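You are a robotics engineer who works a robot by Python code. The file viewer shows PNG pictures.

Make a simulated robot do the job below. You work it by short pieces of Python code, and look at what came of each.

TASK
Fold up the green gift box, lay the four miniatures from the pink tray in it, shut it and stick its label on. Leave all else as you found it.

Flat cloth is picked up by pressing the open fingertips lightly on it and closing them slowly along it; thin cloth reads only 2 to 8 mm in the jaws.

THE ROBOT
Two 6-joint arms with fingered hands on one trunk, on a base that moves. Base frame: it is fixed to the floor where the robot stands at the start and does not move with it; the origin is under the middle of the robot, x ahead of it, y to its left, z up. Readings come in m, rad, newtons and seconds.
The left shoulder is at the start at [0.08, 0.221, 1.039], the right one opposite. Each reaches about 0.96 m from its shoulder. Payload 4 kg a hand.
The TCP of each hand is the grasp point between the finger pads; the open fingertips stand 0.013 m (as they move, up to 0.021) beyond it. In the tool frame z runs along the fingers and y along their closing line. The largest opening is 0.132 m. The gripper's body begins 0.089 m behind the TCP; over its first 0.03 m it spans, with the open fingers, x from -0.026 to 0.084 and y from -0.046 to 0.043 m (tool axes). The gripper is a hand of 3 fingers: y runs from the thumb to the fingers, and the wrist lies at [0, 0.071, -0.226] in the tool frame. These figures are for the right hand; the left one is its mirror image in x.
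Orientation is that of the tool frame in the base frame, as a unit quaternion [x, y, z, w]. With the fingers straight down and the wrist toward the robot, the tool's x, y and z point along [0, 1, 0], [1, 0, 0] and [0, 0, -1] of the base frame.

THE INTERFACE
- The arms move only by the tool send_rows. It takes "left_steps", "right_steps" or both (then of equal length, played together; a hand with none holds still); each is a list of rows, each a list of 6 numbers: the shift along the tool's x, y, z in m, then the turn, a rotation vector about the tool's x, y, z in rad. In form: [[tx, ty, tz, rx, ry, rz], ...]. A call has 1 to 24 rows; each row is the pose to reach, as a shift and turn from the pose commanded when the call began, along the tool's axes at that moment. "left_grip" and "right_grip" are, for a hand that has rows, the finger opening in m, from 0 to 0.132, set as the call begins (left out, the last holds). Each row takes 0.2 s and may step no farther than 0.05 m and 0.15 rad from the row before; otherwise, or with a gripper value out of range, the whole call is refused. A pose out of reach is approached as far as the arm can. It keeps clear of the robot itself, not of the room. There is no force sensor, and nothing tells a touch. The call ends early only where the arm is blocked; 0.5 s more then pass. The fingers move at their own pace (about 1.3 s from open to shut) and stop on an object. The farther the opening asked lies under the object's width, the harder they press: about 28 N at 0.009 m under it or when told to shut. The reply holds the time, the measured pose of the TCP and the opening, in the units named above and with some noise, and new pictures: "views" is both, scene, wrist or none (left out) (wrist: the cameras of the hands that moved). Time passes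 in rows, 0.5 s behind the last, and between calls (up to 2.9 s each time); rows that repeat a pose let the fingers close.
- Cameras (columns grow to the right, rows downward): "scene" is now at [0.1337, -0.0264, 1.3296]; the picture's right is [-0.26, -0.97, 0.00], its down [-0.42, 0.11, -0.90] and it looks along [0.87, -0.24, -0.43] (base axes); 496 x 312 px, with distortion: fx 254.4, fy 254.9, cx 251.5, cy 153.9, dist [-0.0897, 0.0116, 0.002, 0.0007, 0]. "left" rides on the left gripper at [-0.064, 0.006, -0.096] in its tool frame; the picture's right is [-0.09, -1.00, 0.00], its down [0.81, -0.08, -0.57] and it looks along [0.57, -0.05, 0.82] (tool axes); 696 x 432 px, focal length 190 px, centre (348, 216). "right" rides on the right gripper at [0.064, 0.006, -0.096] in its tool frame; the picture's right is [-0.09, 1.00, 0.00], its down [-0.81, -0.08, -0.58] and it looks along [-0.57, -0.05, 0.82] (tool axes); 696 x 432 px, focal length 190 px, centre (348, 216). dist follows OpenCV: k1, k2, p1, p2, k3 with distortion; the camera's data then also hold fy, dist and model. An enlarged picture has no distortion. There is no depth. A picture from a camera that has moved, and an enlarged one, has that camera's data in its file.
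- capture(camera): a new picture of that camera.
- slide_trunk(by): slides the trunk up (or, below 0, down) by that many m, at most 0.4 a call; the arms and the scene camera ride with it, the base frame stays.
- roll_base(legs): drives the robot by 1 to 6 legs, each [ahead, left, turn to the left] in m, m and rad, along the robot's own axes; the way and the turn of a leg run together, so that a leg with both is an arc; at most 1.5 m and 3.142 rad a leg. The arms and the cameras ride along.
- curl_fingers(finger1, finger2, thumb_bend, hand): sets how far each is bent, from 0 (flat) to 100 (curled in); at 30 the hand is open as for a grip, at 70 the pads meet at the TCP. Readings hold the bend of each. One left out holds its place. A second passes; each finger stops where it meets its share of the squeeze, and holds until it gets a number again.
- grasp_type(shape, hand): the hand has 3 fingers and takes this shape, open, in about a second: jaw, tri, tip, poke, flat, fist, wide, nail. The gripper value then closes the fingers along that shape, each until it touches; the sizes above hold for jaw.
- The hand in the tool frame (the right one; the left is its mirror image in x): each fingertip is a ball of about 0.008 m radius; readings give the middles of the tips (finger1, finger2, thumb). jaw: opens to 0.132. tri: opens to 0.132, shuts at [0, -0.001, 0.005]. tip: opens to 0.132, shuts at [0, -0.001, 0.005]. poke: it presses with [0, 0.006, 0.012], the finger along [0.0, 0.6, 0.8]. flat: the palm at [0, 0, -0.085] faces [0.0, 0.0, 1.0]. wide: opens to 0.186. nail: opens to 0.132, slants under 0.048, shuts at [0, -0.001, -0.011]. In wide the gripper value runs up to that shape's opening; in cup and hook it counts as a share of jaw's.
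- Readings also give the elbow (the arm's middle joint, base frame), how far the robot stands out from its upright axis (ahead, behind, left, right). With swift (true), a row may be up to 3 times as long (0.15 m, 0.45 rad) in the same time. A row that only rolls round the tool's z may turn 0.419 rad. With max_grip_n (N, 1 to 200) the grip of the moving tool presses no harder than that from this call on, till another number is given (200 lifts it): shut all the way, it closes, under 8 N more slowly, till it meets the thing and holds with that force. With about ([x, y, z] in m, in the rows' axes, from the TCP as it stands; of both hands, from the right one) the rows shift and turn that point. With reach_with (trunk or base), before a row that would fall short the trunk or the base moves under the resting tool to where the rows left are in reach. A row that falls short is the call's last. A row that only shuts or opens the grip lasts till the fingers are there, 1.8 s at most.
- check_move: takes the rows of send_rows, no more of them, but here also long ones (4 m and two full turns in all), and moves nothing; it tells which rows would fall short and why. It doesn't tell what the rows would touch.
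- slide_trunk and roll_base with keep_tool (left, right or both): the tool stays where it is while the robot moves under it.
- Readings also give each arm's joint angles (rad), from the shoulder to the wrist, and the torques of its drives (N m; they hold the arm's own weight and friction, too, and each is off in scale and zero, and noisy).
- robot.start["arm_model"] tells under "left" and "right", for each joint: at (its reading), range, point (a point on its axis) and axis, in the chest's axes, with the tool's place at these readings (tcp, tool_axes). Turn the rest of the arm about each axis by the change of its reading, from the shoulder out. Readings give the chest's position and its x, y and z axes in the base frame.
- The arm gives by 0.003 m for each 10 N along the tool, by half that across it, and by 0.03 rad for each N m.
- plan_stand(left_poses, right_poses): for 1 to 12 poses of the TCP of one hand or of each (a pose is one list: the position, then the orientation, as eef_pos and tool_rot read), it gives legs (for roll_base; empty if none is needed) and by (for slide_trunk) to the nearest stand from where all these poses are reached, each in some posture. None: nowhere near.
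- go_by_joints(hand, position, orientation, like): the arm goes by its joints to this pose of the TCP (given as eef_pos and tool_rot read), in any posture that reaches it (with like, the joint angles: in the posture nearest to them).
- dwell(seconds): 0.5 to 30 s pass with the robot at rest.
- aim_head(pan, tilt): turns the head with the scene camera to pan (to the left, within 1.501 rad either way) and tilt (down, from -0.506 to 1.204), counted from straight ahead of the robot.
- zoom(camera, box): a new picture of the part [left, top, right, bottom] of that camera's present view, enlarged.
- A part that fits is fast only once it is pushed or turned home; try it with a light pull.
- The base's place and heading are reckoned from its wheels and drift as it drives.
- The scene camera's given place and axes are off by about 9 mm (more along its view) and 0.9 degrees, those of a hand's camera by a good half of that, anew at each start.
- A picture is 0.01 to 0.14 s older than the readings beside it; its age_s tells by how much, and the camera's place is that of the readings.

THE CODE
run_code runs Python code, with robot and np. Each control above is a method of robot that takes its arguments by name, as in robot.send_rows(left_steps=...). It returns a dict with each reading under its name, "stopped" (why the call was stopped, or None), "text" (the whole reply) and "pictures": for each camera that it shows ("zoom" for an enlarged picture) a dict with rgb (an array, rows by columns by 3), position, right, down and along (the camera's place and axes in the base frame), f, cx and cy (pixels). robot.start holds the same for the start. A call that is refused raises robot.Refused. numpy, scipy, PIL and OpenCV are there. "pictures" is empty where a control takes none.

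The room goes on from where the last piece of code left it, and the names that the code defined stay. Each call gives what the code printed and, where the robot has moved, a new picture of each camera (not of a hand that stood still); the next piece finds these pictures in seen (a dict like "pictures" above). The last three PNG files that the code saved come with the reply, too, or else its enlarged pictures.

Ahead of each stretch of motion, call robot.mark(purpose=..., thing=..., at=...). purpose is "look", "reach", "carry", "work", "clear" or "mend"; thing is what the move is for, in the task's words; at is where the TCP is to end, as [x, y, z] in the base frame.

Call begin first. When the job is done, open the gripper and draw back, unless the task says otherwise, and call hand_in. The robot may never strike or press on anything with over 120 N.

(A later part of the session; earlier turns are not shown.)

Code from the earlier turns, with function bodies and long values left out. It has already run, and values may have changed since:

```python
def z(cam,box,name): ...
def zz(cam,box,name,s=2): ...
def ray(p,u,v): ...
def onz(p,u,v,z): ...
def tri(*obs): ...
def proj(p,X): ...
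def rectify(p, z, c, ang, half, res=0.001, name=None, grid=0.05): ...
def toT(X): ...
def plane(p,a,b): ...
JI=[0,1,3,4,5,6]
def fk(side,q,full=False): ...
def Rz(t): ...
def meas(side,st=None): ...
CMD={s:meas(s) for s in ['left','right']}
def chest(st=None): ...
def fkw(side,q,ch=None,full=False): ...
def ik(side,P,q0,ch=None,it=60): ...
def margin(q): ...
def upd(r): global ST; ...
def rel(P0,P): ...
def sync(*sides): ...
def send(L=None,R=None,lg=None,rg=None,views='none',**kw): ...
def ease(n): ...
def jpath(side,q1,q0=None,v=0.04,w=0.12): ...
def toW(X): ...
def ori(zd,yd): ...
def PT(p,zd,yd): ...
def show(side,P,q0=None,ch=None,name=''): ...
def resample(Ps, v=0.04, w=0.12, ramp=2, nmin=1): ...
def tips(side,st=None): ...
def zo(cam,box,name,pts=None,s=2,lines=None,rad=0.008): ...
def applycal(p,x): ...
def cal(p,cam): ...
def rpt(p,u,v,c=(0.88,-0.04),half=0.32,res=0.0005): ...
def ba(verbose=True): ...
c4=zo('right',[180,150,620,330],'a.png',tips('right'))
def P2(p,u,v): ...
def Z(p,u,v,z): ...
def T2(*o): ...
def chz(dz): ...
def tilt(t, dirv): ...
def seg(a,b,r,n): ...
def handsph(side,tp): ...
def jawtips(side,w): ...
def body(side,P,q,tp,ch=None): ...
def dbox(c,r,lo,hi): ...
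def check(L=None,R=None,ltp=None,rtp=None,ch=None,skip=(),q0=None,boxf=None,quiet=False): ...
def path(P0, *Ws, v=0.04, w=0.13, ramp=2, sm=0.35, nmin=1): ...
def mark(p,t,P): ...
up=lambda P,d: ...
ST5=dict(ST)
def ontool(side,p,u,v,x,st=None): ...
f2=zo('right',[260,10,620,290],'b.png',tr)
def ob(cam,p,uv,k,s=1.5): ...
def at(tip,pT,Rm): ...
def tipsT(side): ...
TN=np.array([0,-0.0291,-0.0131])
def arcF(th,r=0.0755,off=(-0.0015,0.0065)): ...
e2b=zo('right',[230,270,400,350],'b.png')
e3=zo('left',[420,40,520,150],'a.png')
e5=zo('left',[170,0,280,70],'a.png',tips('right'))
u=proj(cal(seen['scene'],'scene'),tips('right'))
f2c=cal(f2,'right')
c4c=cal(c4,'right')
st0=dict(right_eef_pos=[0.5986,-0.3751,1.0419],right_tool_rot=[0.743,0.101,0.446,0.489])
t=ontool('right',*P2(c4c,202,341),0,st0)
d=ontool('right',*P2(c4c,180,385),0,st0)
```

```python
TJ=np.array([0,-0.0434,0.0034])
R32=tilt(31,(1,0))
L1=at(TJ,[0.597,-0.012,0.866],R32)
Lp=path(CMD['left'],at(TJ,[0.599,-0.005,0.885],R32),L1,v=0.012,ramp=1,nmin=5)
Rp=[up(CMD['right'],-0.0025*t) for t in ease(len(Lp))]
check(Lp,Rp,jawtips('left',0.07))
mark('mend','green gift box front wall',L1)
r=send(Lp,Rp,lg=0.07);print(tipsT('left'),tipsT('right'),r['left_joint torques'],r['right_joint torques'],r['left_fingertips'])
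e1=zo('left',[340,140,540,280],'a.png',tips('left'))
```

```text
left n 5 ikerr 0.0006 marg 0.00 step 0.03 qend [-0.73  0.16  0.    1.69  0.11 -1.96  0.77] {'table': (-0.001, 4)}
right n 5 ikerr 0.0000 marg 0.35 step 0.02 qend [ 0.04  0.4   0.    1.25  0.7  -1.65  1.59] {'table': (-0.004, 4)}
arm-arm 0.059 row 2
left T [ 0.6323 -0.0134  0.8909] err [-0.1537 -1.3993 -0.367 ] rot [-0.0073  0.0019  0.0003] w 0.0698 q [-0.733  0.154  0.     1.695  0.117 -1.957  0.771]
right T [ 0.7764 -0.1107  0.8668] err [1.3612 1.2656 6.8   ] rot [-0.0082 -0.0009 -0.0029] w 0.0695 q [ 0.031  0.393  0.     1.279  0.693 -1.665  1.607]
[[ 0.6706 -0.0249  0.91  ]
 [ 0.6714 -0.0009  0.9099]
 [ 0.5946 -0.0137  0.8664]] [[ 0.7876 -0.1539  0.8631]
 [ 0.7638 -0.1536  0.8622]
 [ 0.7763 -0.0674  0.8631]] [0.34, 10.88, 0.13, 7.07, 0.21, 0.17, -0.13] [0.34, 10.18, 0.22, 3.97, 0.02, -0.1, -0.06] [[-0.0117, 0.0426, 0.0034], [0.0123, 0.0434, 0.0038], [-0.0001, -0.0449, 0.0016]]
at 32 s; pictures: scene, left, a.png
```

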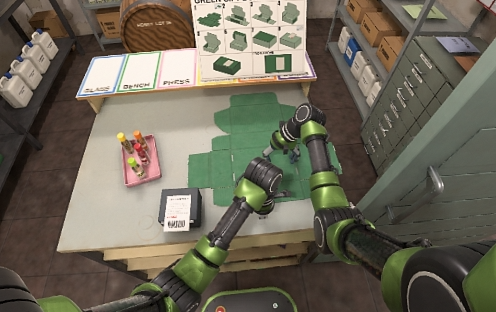

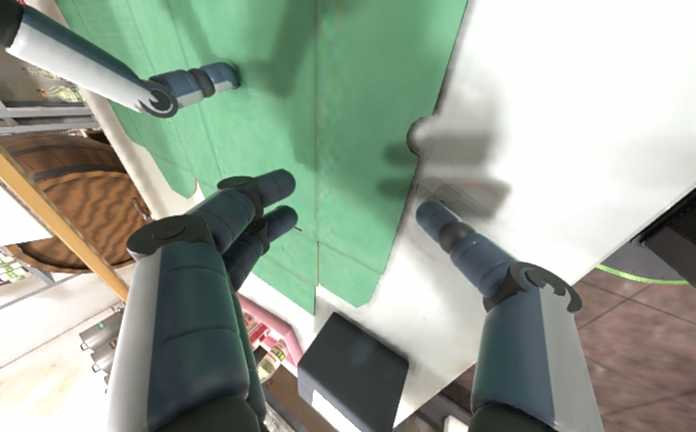

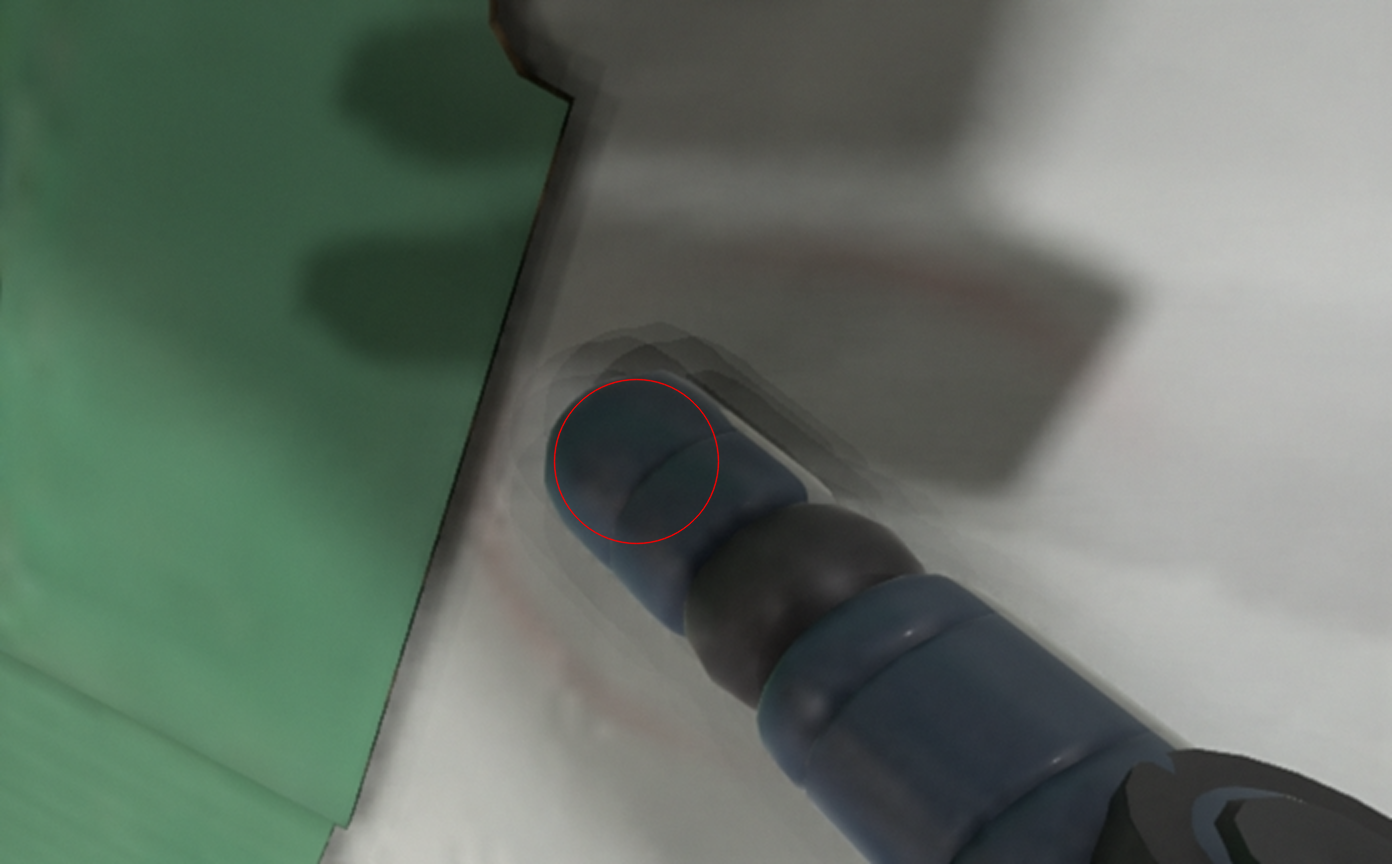

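```python
TJ=np.array([0,-0.0447,0.002])
CMD['left']=(CMD['left'][0]+toW([0,-0.001,-0.0003]),CMD['left'][1])
Lp=[at(TJ,[a,-0.013,z],R32) for a,z in [(0.598,0.8615),(0.601,0.8585),(0.605,0.858),(0.609,0.858),(0.613,0.858)]]
mark('work','green gift box front wall',Lp[-1])
r=send(Lp);print(tipsT('left'),tipsT('right'),r['left_joint torques'],r['left_fingertips'])
e1=zo('left',[370,110,520,260],'a.png',tips('left'))
e2c=zo('right',[230,270,400,350],'b.png')
```

```text
left T [ 0.6476 -0.0125  0.8851] err [-2.6963  0.4611  2.3635] rot [-0.0046  0.0088 -0.0008] w 0.07 q [-0.703  0.187  0.     1.637  0.119 -1.941  0.74 ]
[[ 0.686  -0.0241  0.9039]
 [ 0.6869 -0.0001  0.9038]
 [ 0.6103 -0.0127  0.8592]] [[ 0.7877 -0.1541  0.863 ]
 [ 0.7638 -0.1539  0.8621]
 [ 0.7762 -0.0676  0.863 ]] [1.19, 11.58, 0.24, 6.02, -0.3, 0.62, -0.13] [[-0.0117, 0.0426, 0.0034], [0.0123, 0.0434, 0.0038], [0.0, -0.0453, 0.0033]]
at 33 s; pictures: scene, left, a.png, b.png
```

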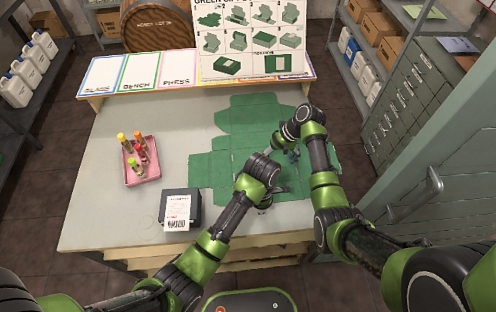

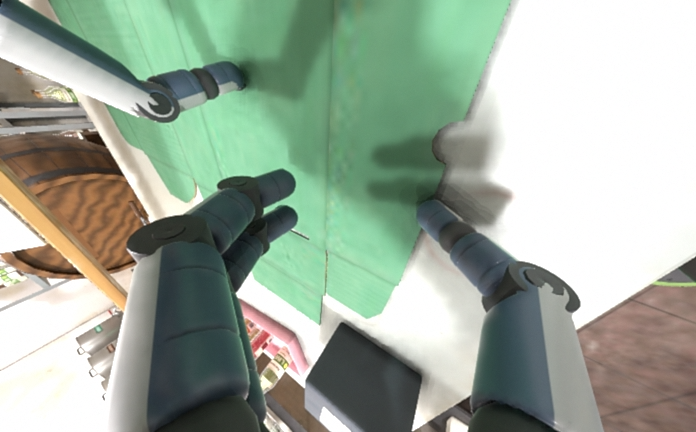

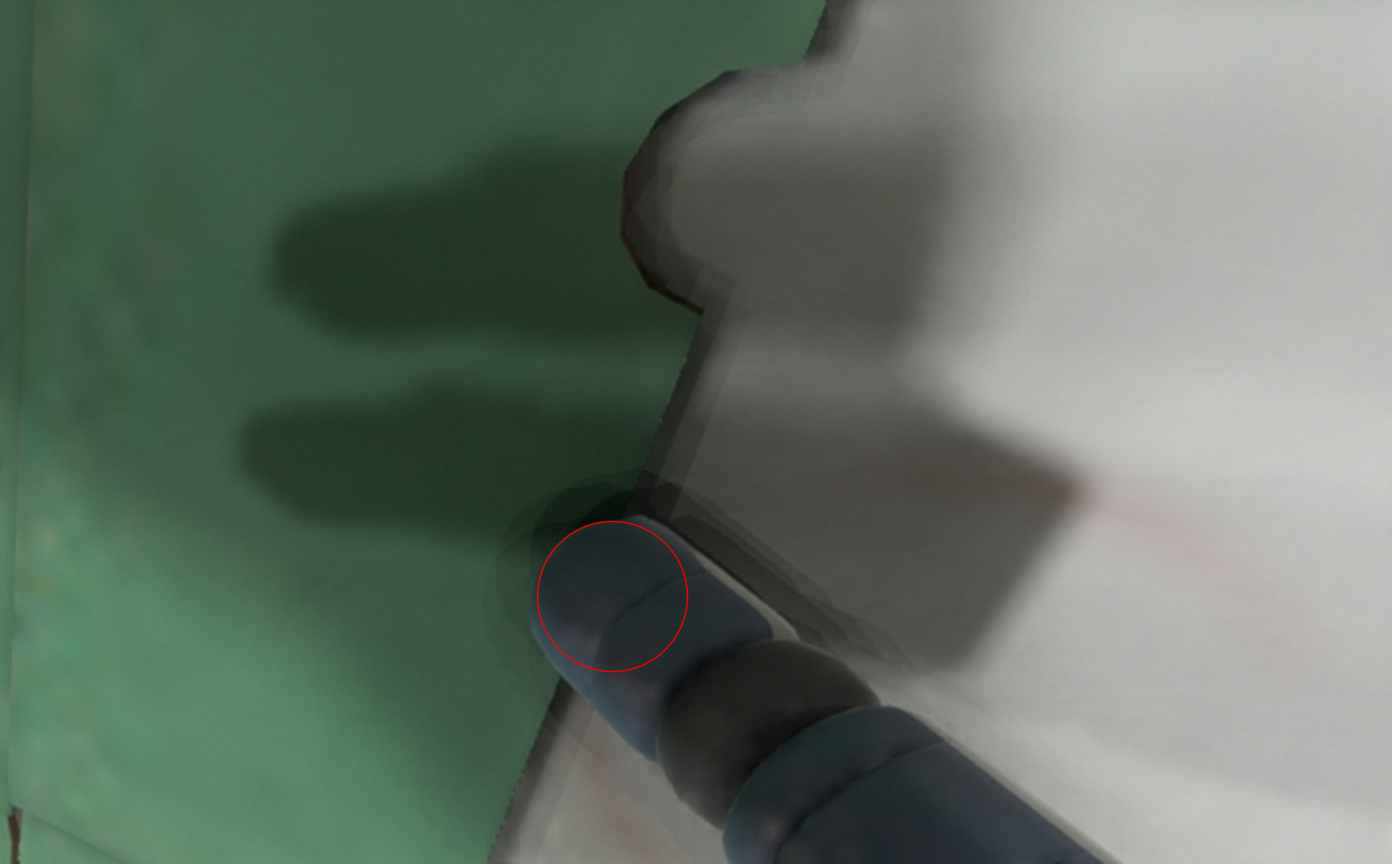

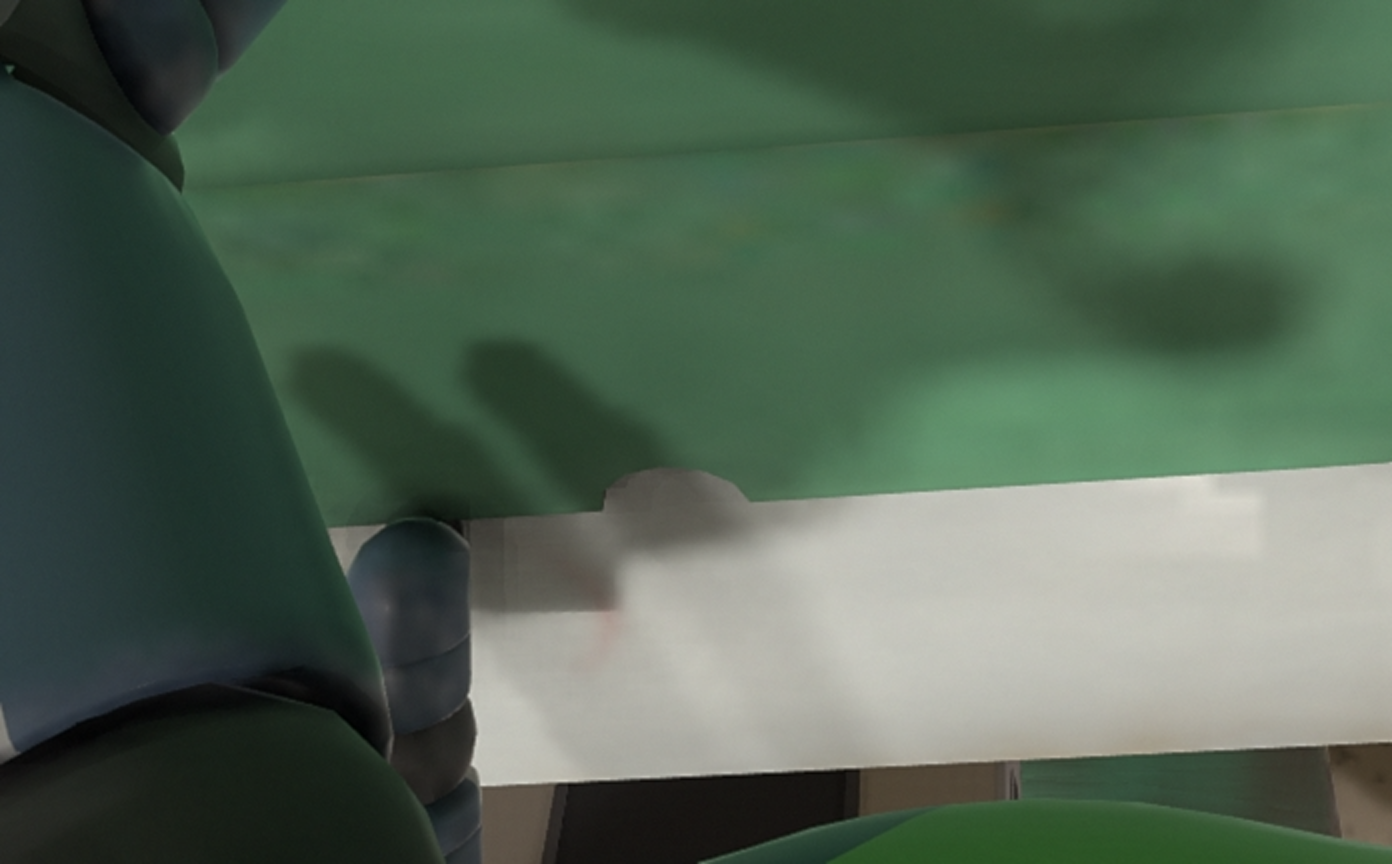

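```python
Lp=[at(TJ,[a,-0.013,z],R32) for a,z in [(0.615,0.8575),(0.617,0.857),(0.618,0.857)]]
mark('work','green gift box front wall',Lp[-1])
r=send(Lp);print(tipsT('left'),tipsT('right'),r['left_joint torques'],r['right_joint torques'],r['left_fingertips'])
e1=zo('left',[370,110,520,260],'a.png',tips('left'))
e2d=zo('right',[230,270,400,350],'b.png')
```

```text
left T [ 0.6513 -0.0123  0.8862] err [-3.9407  0.7358  4.4635] rot [-0.0024  0.0202 -0.0035] w 0.0701 q [-0.695  0.201  0.     1.62   0.126 -1.95   0.733]
[[ 0.6899 -0.024   0.9046]
 [ 0.6909  0.      0.9045]
 [ 0.6128 -0.0122  0.8609]] [[ 0.7878 -0.154   0.8632]
 [ 0.7639 -0.1538  0.8623]
 [ 0.7762 -0.0675  0.8632]] [2.0, 11.82, 0.19, 5.13, -0.82, 1.76, -0.16] [-0.14, 9.79, 0.21, 3.95, 0.25, -0.5, 0.38] [[-0.0117, 0.0426, 0.0034], [0.0123, 0.0434, 0.0038], [0.0001, -0.046, 0.0027]]
at 35 s; pictures: scene, left, a.png, b.png
```

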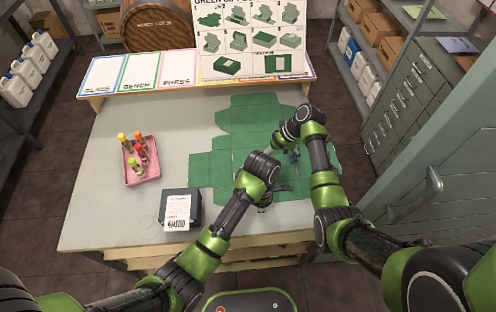

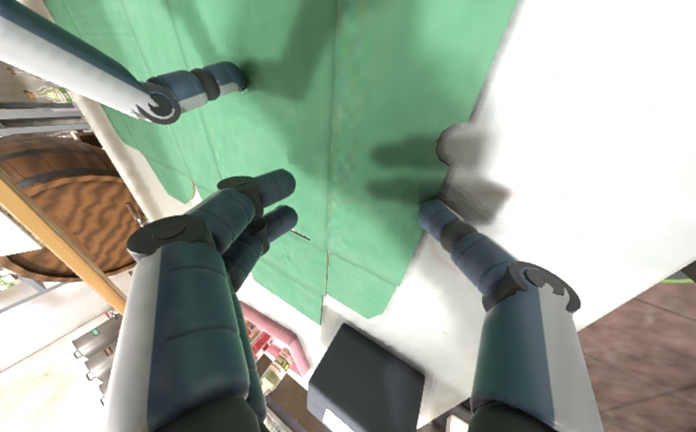

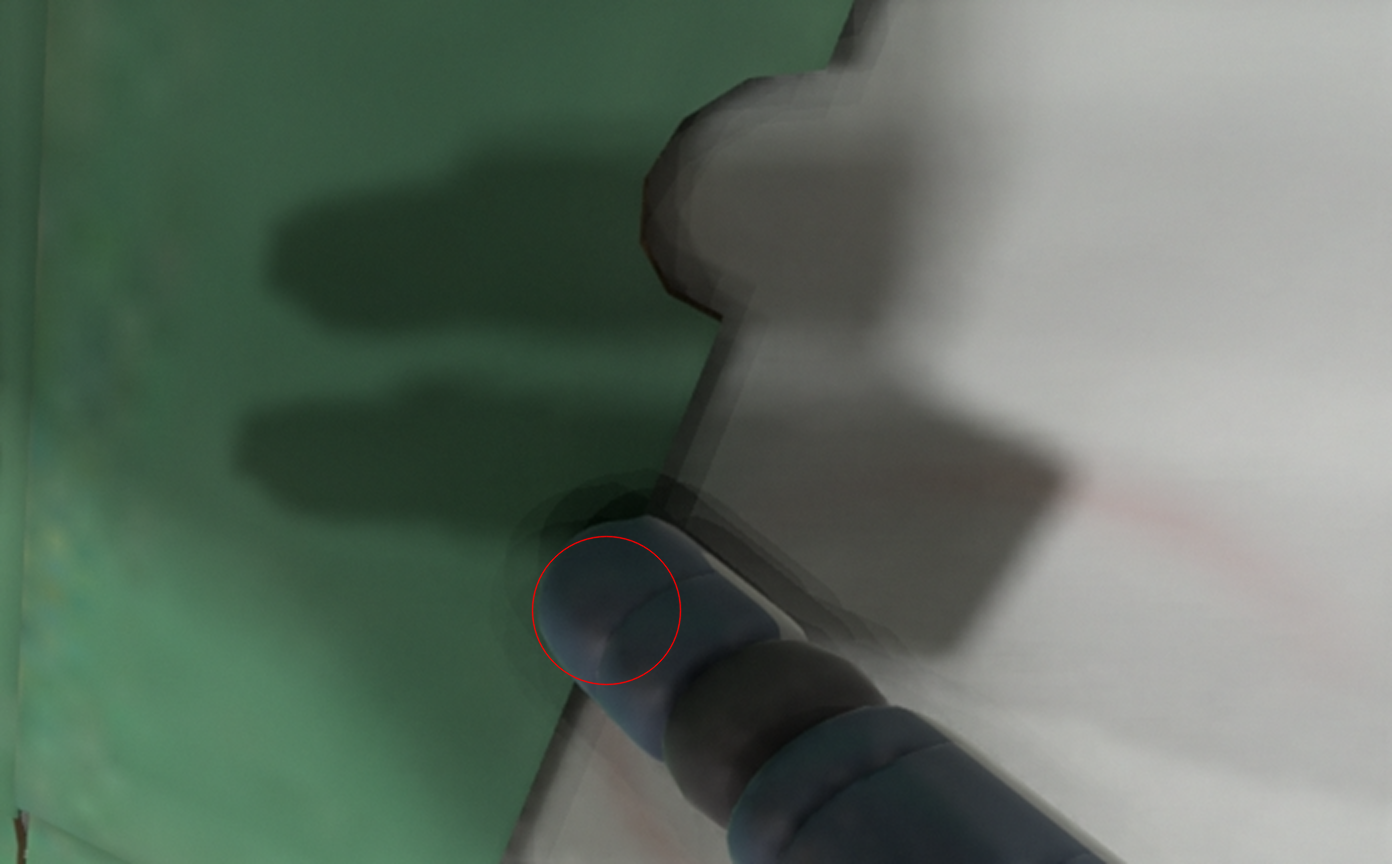

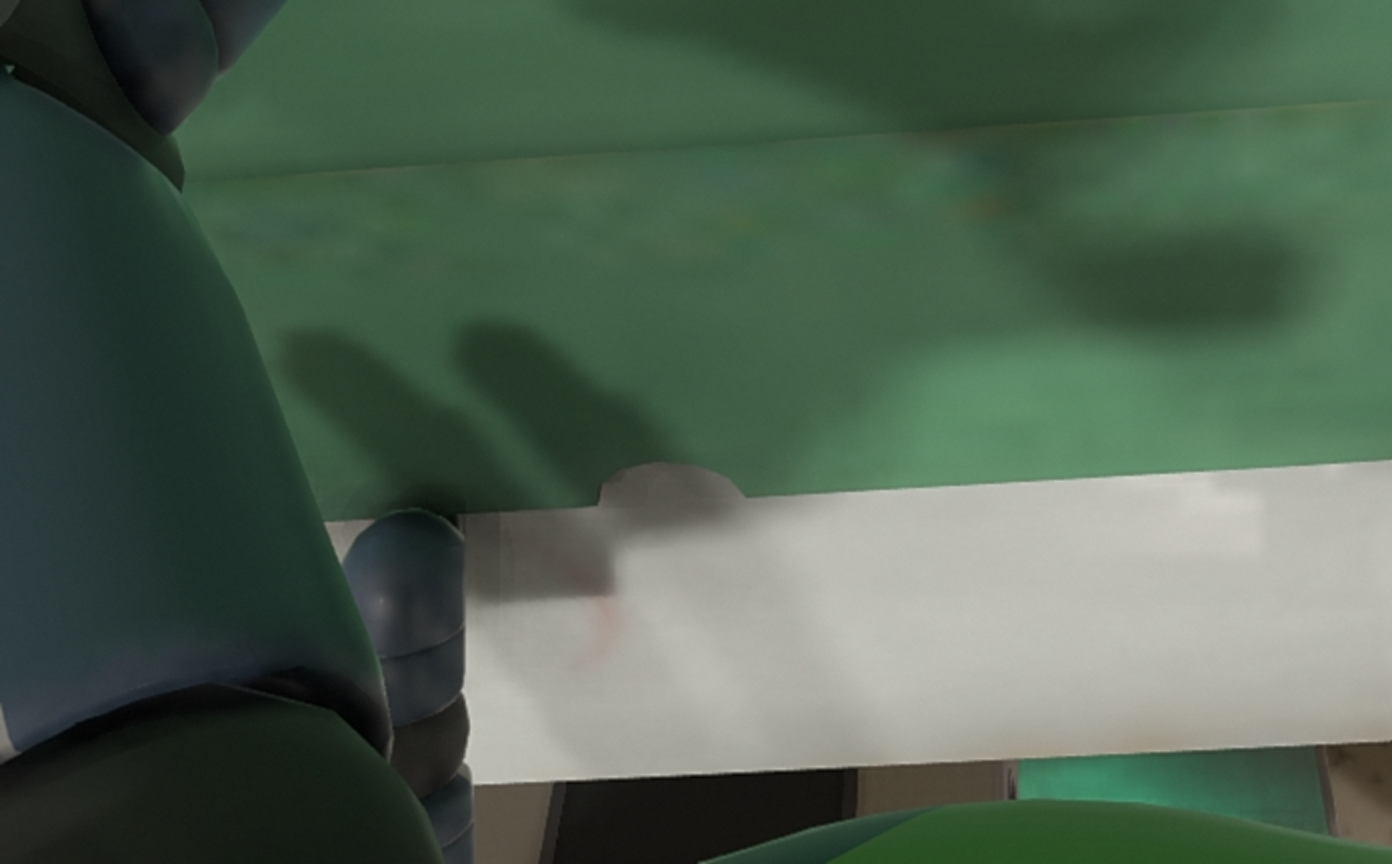

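```python
NT=TJ+[0,-0.003,0.011]
n0=toT(CMD['left'][0]+CMD['left'][1]@NT);print(n0)
def arcF(th,p):
    t=np.radians(th);r=0.075;return [n0[0]-0.005+r-(r-p)*np.cos(t),-0.013,0.8495+(r-p)*np.sin(t)]
Lp=[at(NT,arcF(t,p),tilt(k,(1,0))) for t,p,k in [(0.5,.005,31),(3,.005,31.5),(7,.0045,33),(12,.004,34.5),(18,.0035,36),(24,.003,38)]]
check(Lp,skip=['table'])
mark('work','green gift box front wall',Lp[-1])
r=send(Lp);print(tipsT('left'),r['left_joint torques'],r['right_joint torques'],r['left_fingertips'])
e2d=zo('right',[200,250,430,370],'b.png')
```

```text
[ 0.6211 -0.013   0.846 ]
left n 6 ikerr 0.0000 marg 0.07 step 0.03 qend [-0.74  0.16  0.    1.73  0.03 -1.92  0.75] {}
arm-arm 0.055 row 5
left T [ 0.654  -0.0119  0.92  ] err [-0.8722  1.14    1.6038] rot [-0.0025 -0.0043  0.0045] w 0.07 q [-0.744  0.154  0.     1.756  0.024 -1.929  0.756]
[[ 0.6896 -0.0234  0.9437]
 [ 0.6904  0.0006  0.9439]
 [ 0.6216 -0.0122  0.8906]] [-0.47, 10.9, 0.31, 7.68, -0.05, 0.26, -0.07] [-0.14, 9.84, 0.01, 4.12, 0.35, -0.56, 0.36] [[-0.0117, 0.0426, 0.0034], [0.0123, 0.0434, 0.0038], [-0.0002, -0.0437, 0.003]]
at 36 s; pictures: scene, left, b.png
```

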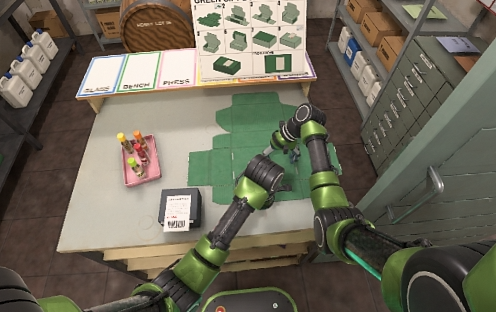

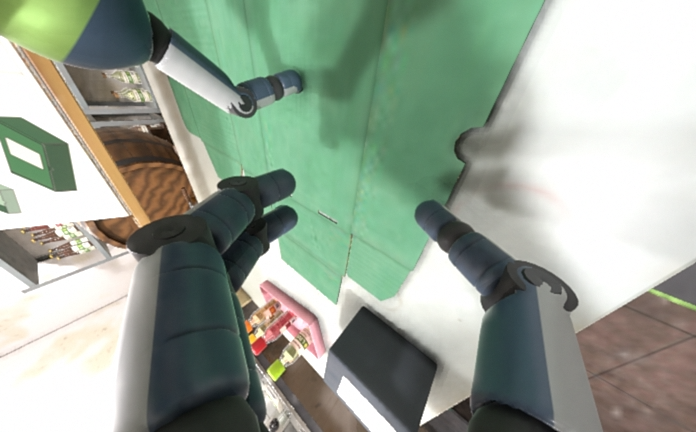

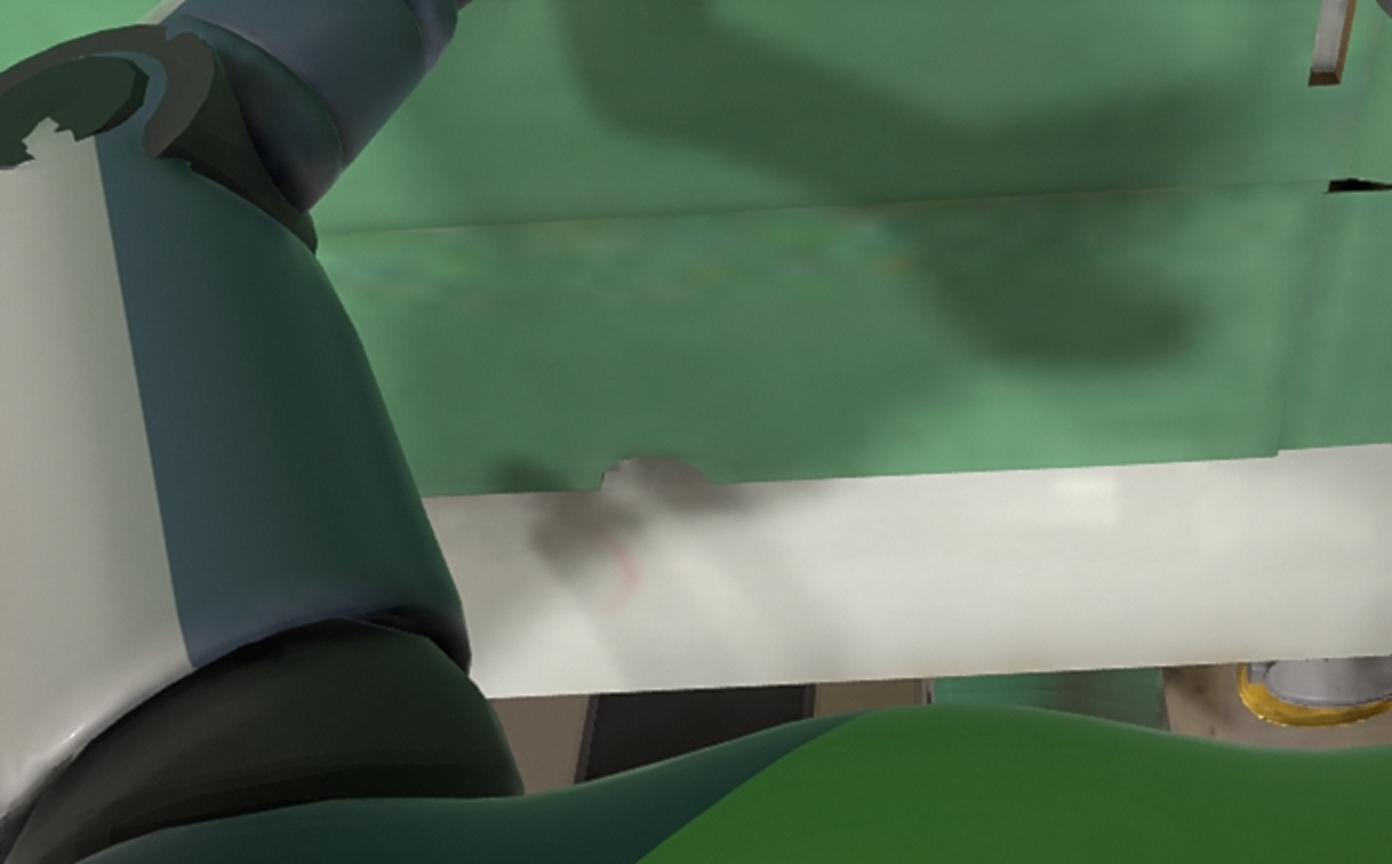

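```python
def force(side,q,dtau,tip):
    p,R,pts,axs=fkw(side,q,None,True);x=p+R@np.array(tip)
    J=np.array([np.cross(axs[i],x-pts[i]) for i in JI]);w=np.array([1,0.7,1,2,2,2])
    F=np.linalg.lstsq(J*w[:,None],np.array(dtau)[JI]*w,rcond=None)[0];return toT(F),(J@F-np.array(dtau)[JI]).round(2)
t0=np.array([0.1,11.4,0.1,7.3,0.1,0.15,-0.1])
print(force('left',[-0.674,0.127,0,1.648,0.12,-1.904,0.709],np.array([1.08,11.01,0.11,6.13,-0.14,0.57,-0.18])-t0,TN))
print(force('left',[-0.703,0.187,0,1.637,0.119,-1.941,0.74],np.array([1.19,11.58,0.24,6.02,-0.3,0.62,-0.13])-t0,NT))
print(force('left',[-0.695,0.201,0,1.62,0.126,-1.95,0.733],np.array([2.0,11.82,0.19,5.13,-0.82,1.76,-0.16])-t0,NT))
e2e=zo('right',[230,270,400,350],'b.png')
e7=zo('left',[420,100,520,200],'a.png')
```

```text
(array([ 2.91  , -0.1378, -4.3136]), array([-0.25, -0.19,  0.09, -0.1 ,  0.05,  0.07]))
(array([ 3.1785, -0.0491, -4.0177]), array([-0.18, -0.63,  0.37, -0.08,  0.1 ,  0.03]))
(array([ 8.016 , -1.4169, -9.2723]), array([-0.07, -0.68,  0.42, -0.04,  0.09, -0.02]))
at 36 s; pictures: b.png, a.png
```

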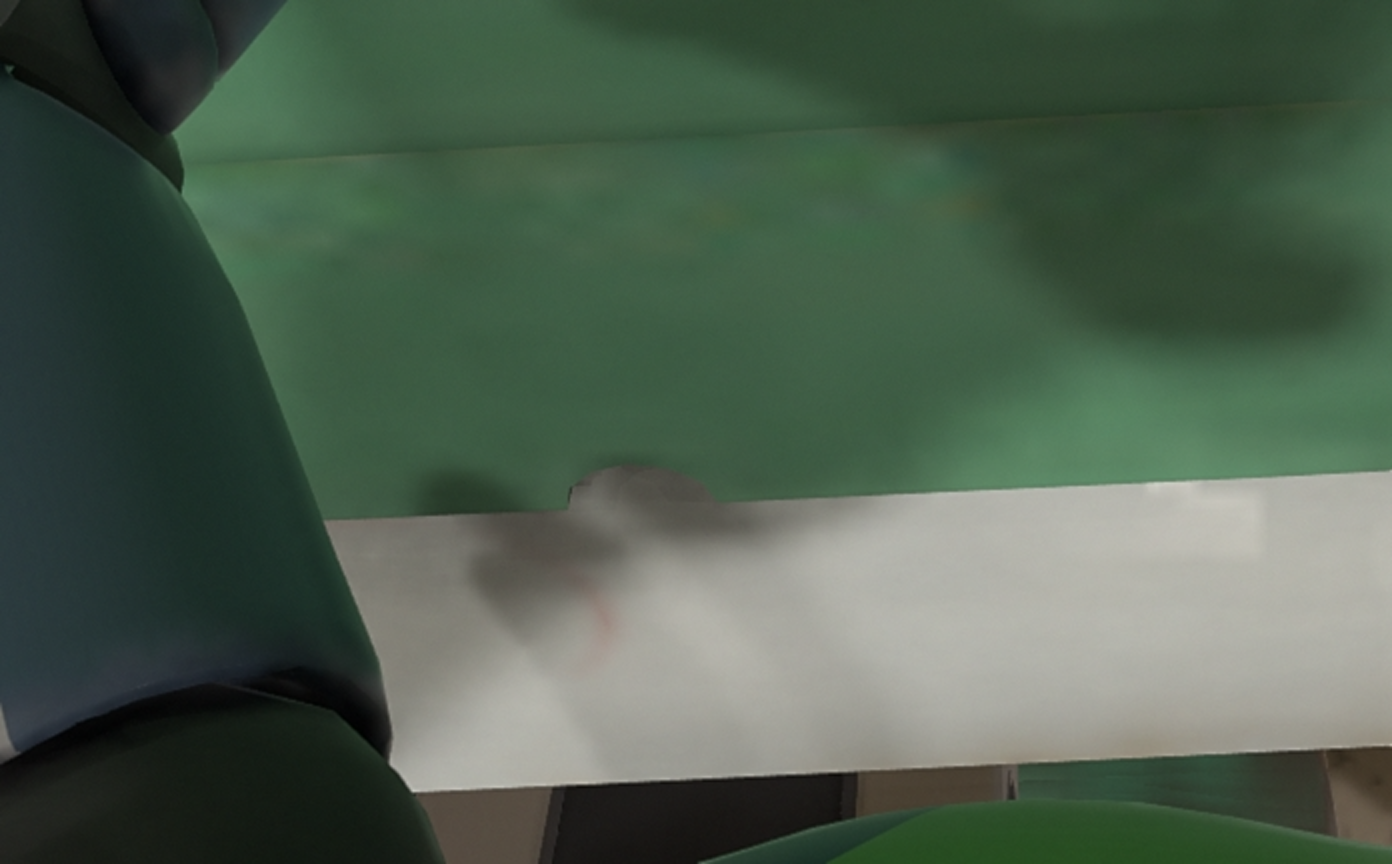

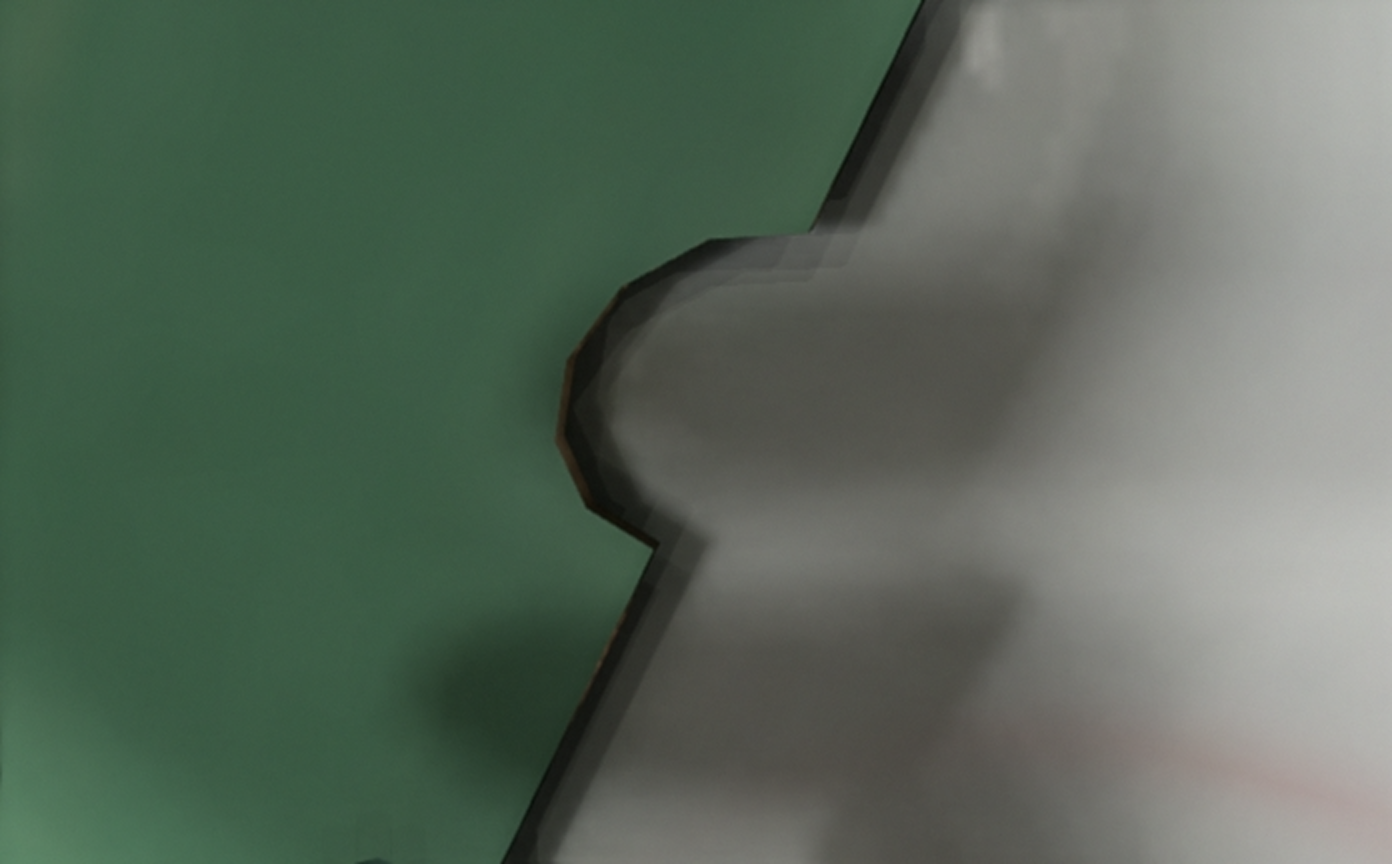

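```python
print(T2((e2e,568,510),(e7,655,545)),T2((e2e,715,503),(e7,810,232)))
print('crease',Z(e2e,500,146,0.853),Z(e2e,1100,117,0.853))
sync('left')
R47=tilt(47,(1,0))
L1=at(NT,[0.606,-0.018,0.8505],R47)
Lp=path(CMD['left'],at(NT,[0.604,-0.016,0.868],tilt(44,(1,0))),L1,v=0.012,w=0.06,ramp=1,nmin=5)
Rp=[up(CMD['right'],-0.0045*t) for t in ease(len(Lp))]
check(Lp,Rp)
mark('mend','green gift box front wall',L1)
r=send(Lp,Rp);print(tipsT('left'),tipsT('right'),r['left_joint torques'],r['right_joint torques'],r['left_fingertips'])
e1=zo('left',[370,110,520,260],'a.png',tips('left'))
e2f=zo('right',[230,270,400,350],'b.png')
```

```text
(array([ 0.6167, -0.0385,  0.8567]), array([0.0013, 0.0013])) (array([ 0.616 , -0.06  ,  0.8567]), array([0.0012, 0.0012]))
crease [ 0.6932 -0.0464  0.853 ] [ 0.6915 -0.118   0.853 ]
left n 5 ikerr 0.0000 marg 0.10 step 0.06 qend [-0.85  0.04  0.    1.77 -0.09 -1.73  0.83] {'table': (0.001, 4)}
right n 5 ikerr 0.0000 marg 0.36 step 0.04 qend [ 0.04  0.4   0.    1.23  0.7  -1.64  1.58] {'table': (-0.008, 4)}
arm-arm 0.030 row 4
left T [ 0.6284 -0.0181  0.8939] err [-0.6597 -0.0671 -0.3516] rot [-0.0026  0.0064 -0.006 ] w 0.07 q [-0.848  0.042  0.     1.768 -0.086 -1.73   0.829]
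right T [ 0.7769 -0.113   0.8673] err [ 1.8558 -0.9828 11.8   ] rot [-0.0045 -0.0034 -0.0029] w 0.0699 q [ 0.035  0.398  0.     1.269  0.698 -1.663  1.6  ]
[[ 0.66   -0.0298  0.9226]
 [ 0.661  -0.0058  0.9228]
 [ 0.6006 -0.0182  0.86  ]] [[ 0.7882 -0.1561  0.8634]
 [ 0.7643 -0.1559  0.8625]
 [ 0.7768 -0.0696  0.8637]] [0.12, 9.92, 0.22, 7.35, -0.03, 0.37, -0.11] [-0.07, 5.36, -0.17, 1.48, -0.25, 0.16, -0.04] [[-0.0117, 0.0426, 0.0034], [0.0123, 0.0434, 0.0038], [-0.0002, -0.0437, 0.003]]
at 38 s; pictures: scene, left, a.png, b.png
```

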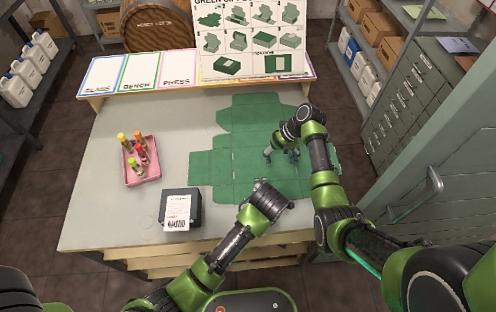

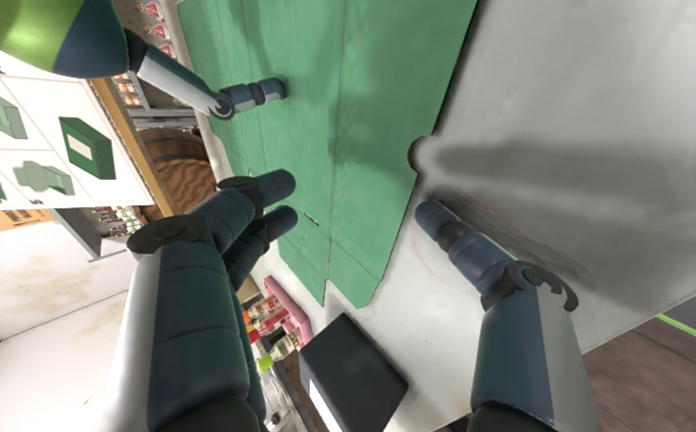

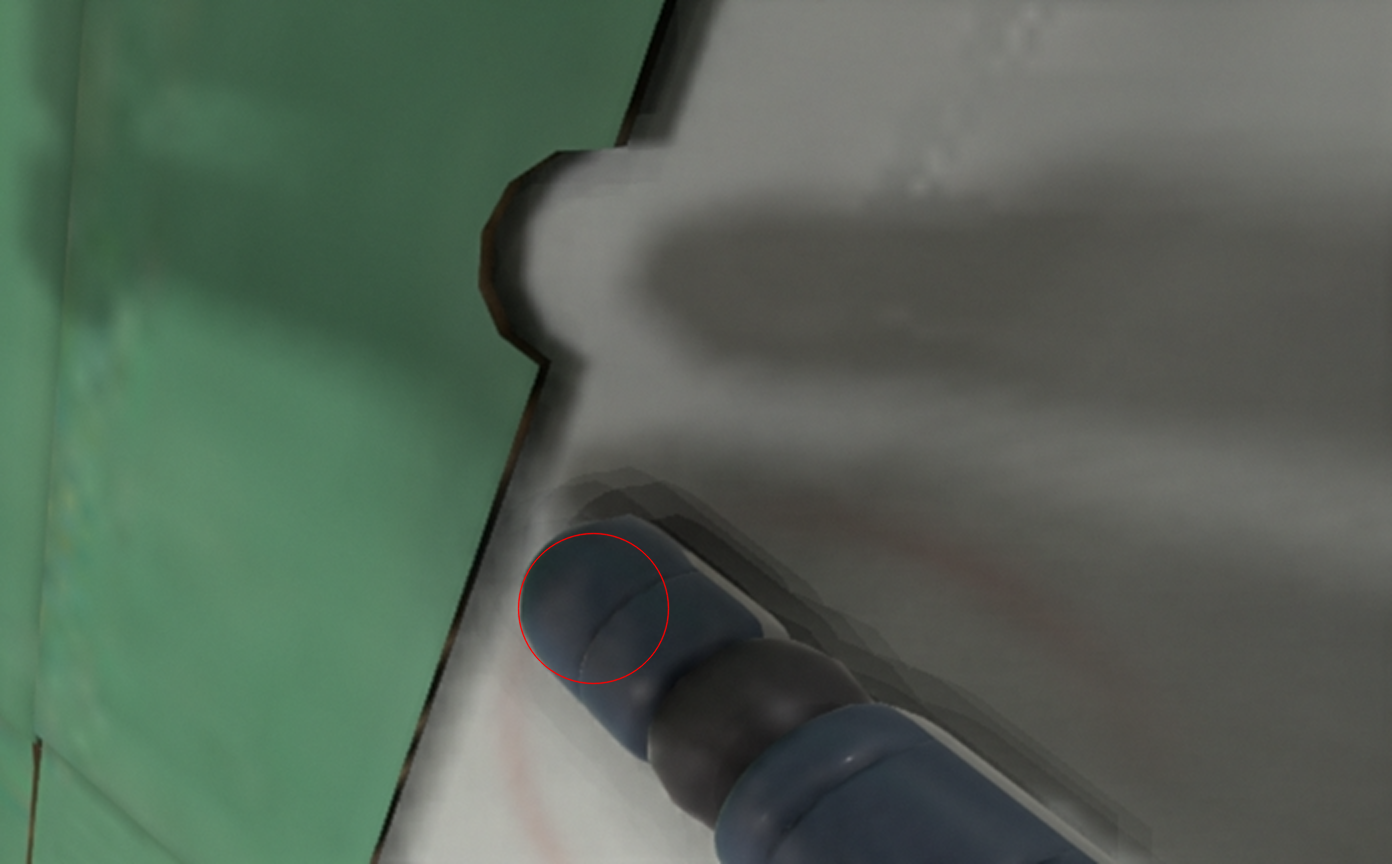

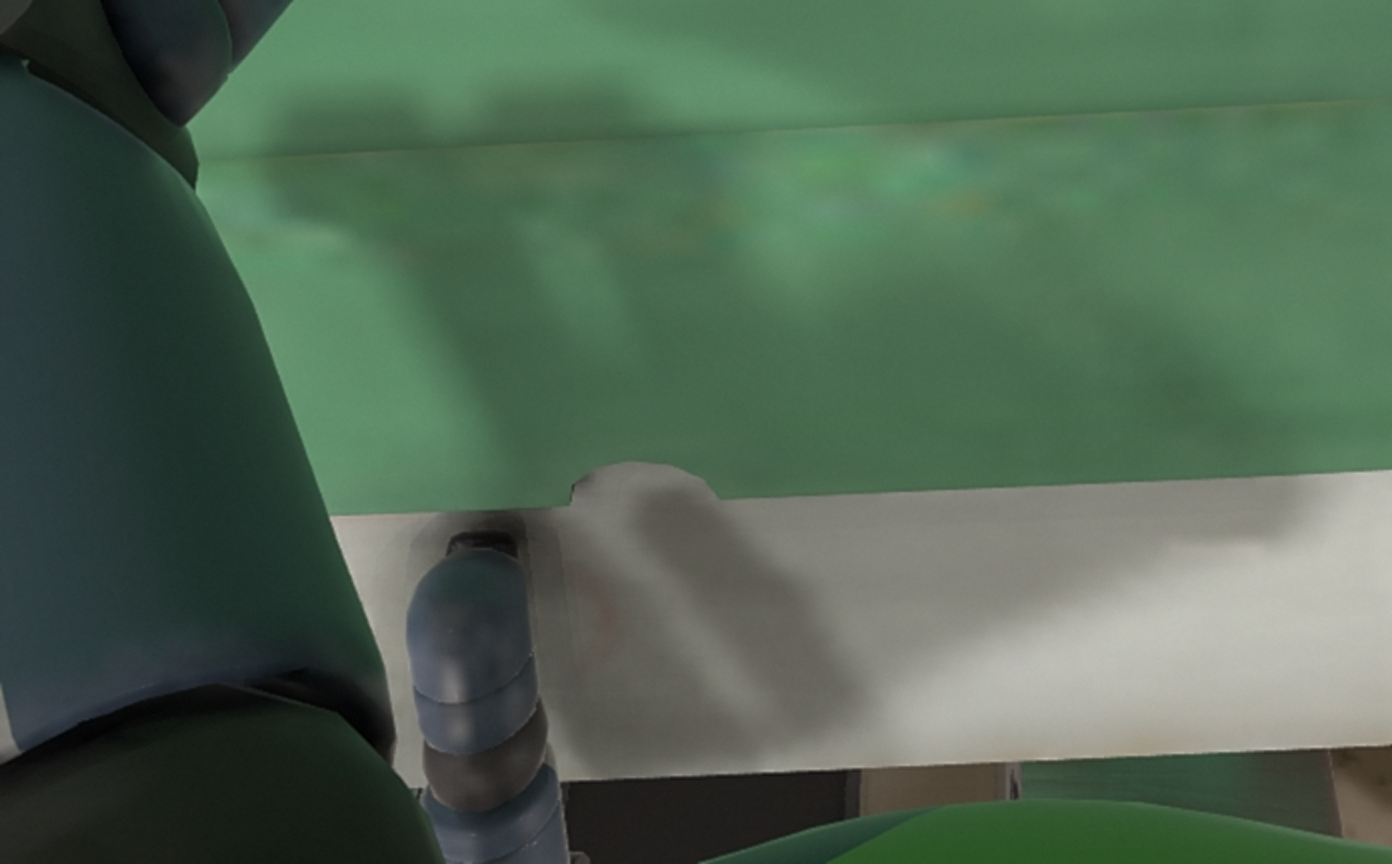

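```python
Lp=[at(NT,[a,-0.018,z],R47) for a,z in [(0.609,0.8485),(0.613,0.848),(0.617,0.848),(0.6205,0.8485),(0.6225,0.8505),(0.624,0.854),(0.6255,0.859)]]
mark('work','green gift box front wall',Lp[-1])
r=send(Lp);print(tipsT('left'),r['left_joint torques'],r['right_joint torques'],r['left_fingertips'])
print(force('left',r['left_joint angles'],np.array(r['left_joint torques'])-[0.1,10.5,0.1,7.35,0,0.35,-0.1],NT))
e1=zo('left',[370,110,520,260],'a.png',tips('left'))
e2f=zo('right',[230,270,400,350],'b.png')
```

```text
left T [ 0.6468 -0.0182  0.9004] err [-1.6983 -0.2263 -2.3516] rot [ 0.0043  0.015  -0.005 ] w 0.0704 q [-0.81   0.082  0.     1.742 -0.077 -1.747  0.791]
[[ 0.6788 -0.0301  0.9287]
 [ 0.6797 -0.0061  0.929 ]
 [ 0.6156 -0.0185  0.8626]] [0.87, 12.62, 0.19, 9.06, -0.79, 1.34, -0.09] [-0.54, 5.75, 0.39, -0.43, -0.25, -0.03, -0.09] [[-0.0117, 0.0426, 0.0034], [0.0123, 0.0434, 0.0038], [-0.0004, -0.0489, 0.0037]]
(array([ 3.6891, -0.4235,  2.2926]), array([ 0.18,  0.59, -0.21,  0.07, -0.12, -0.04]))
at 40 s; pictures: scene, left, a.png, b.png
```

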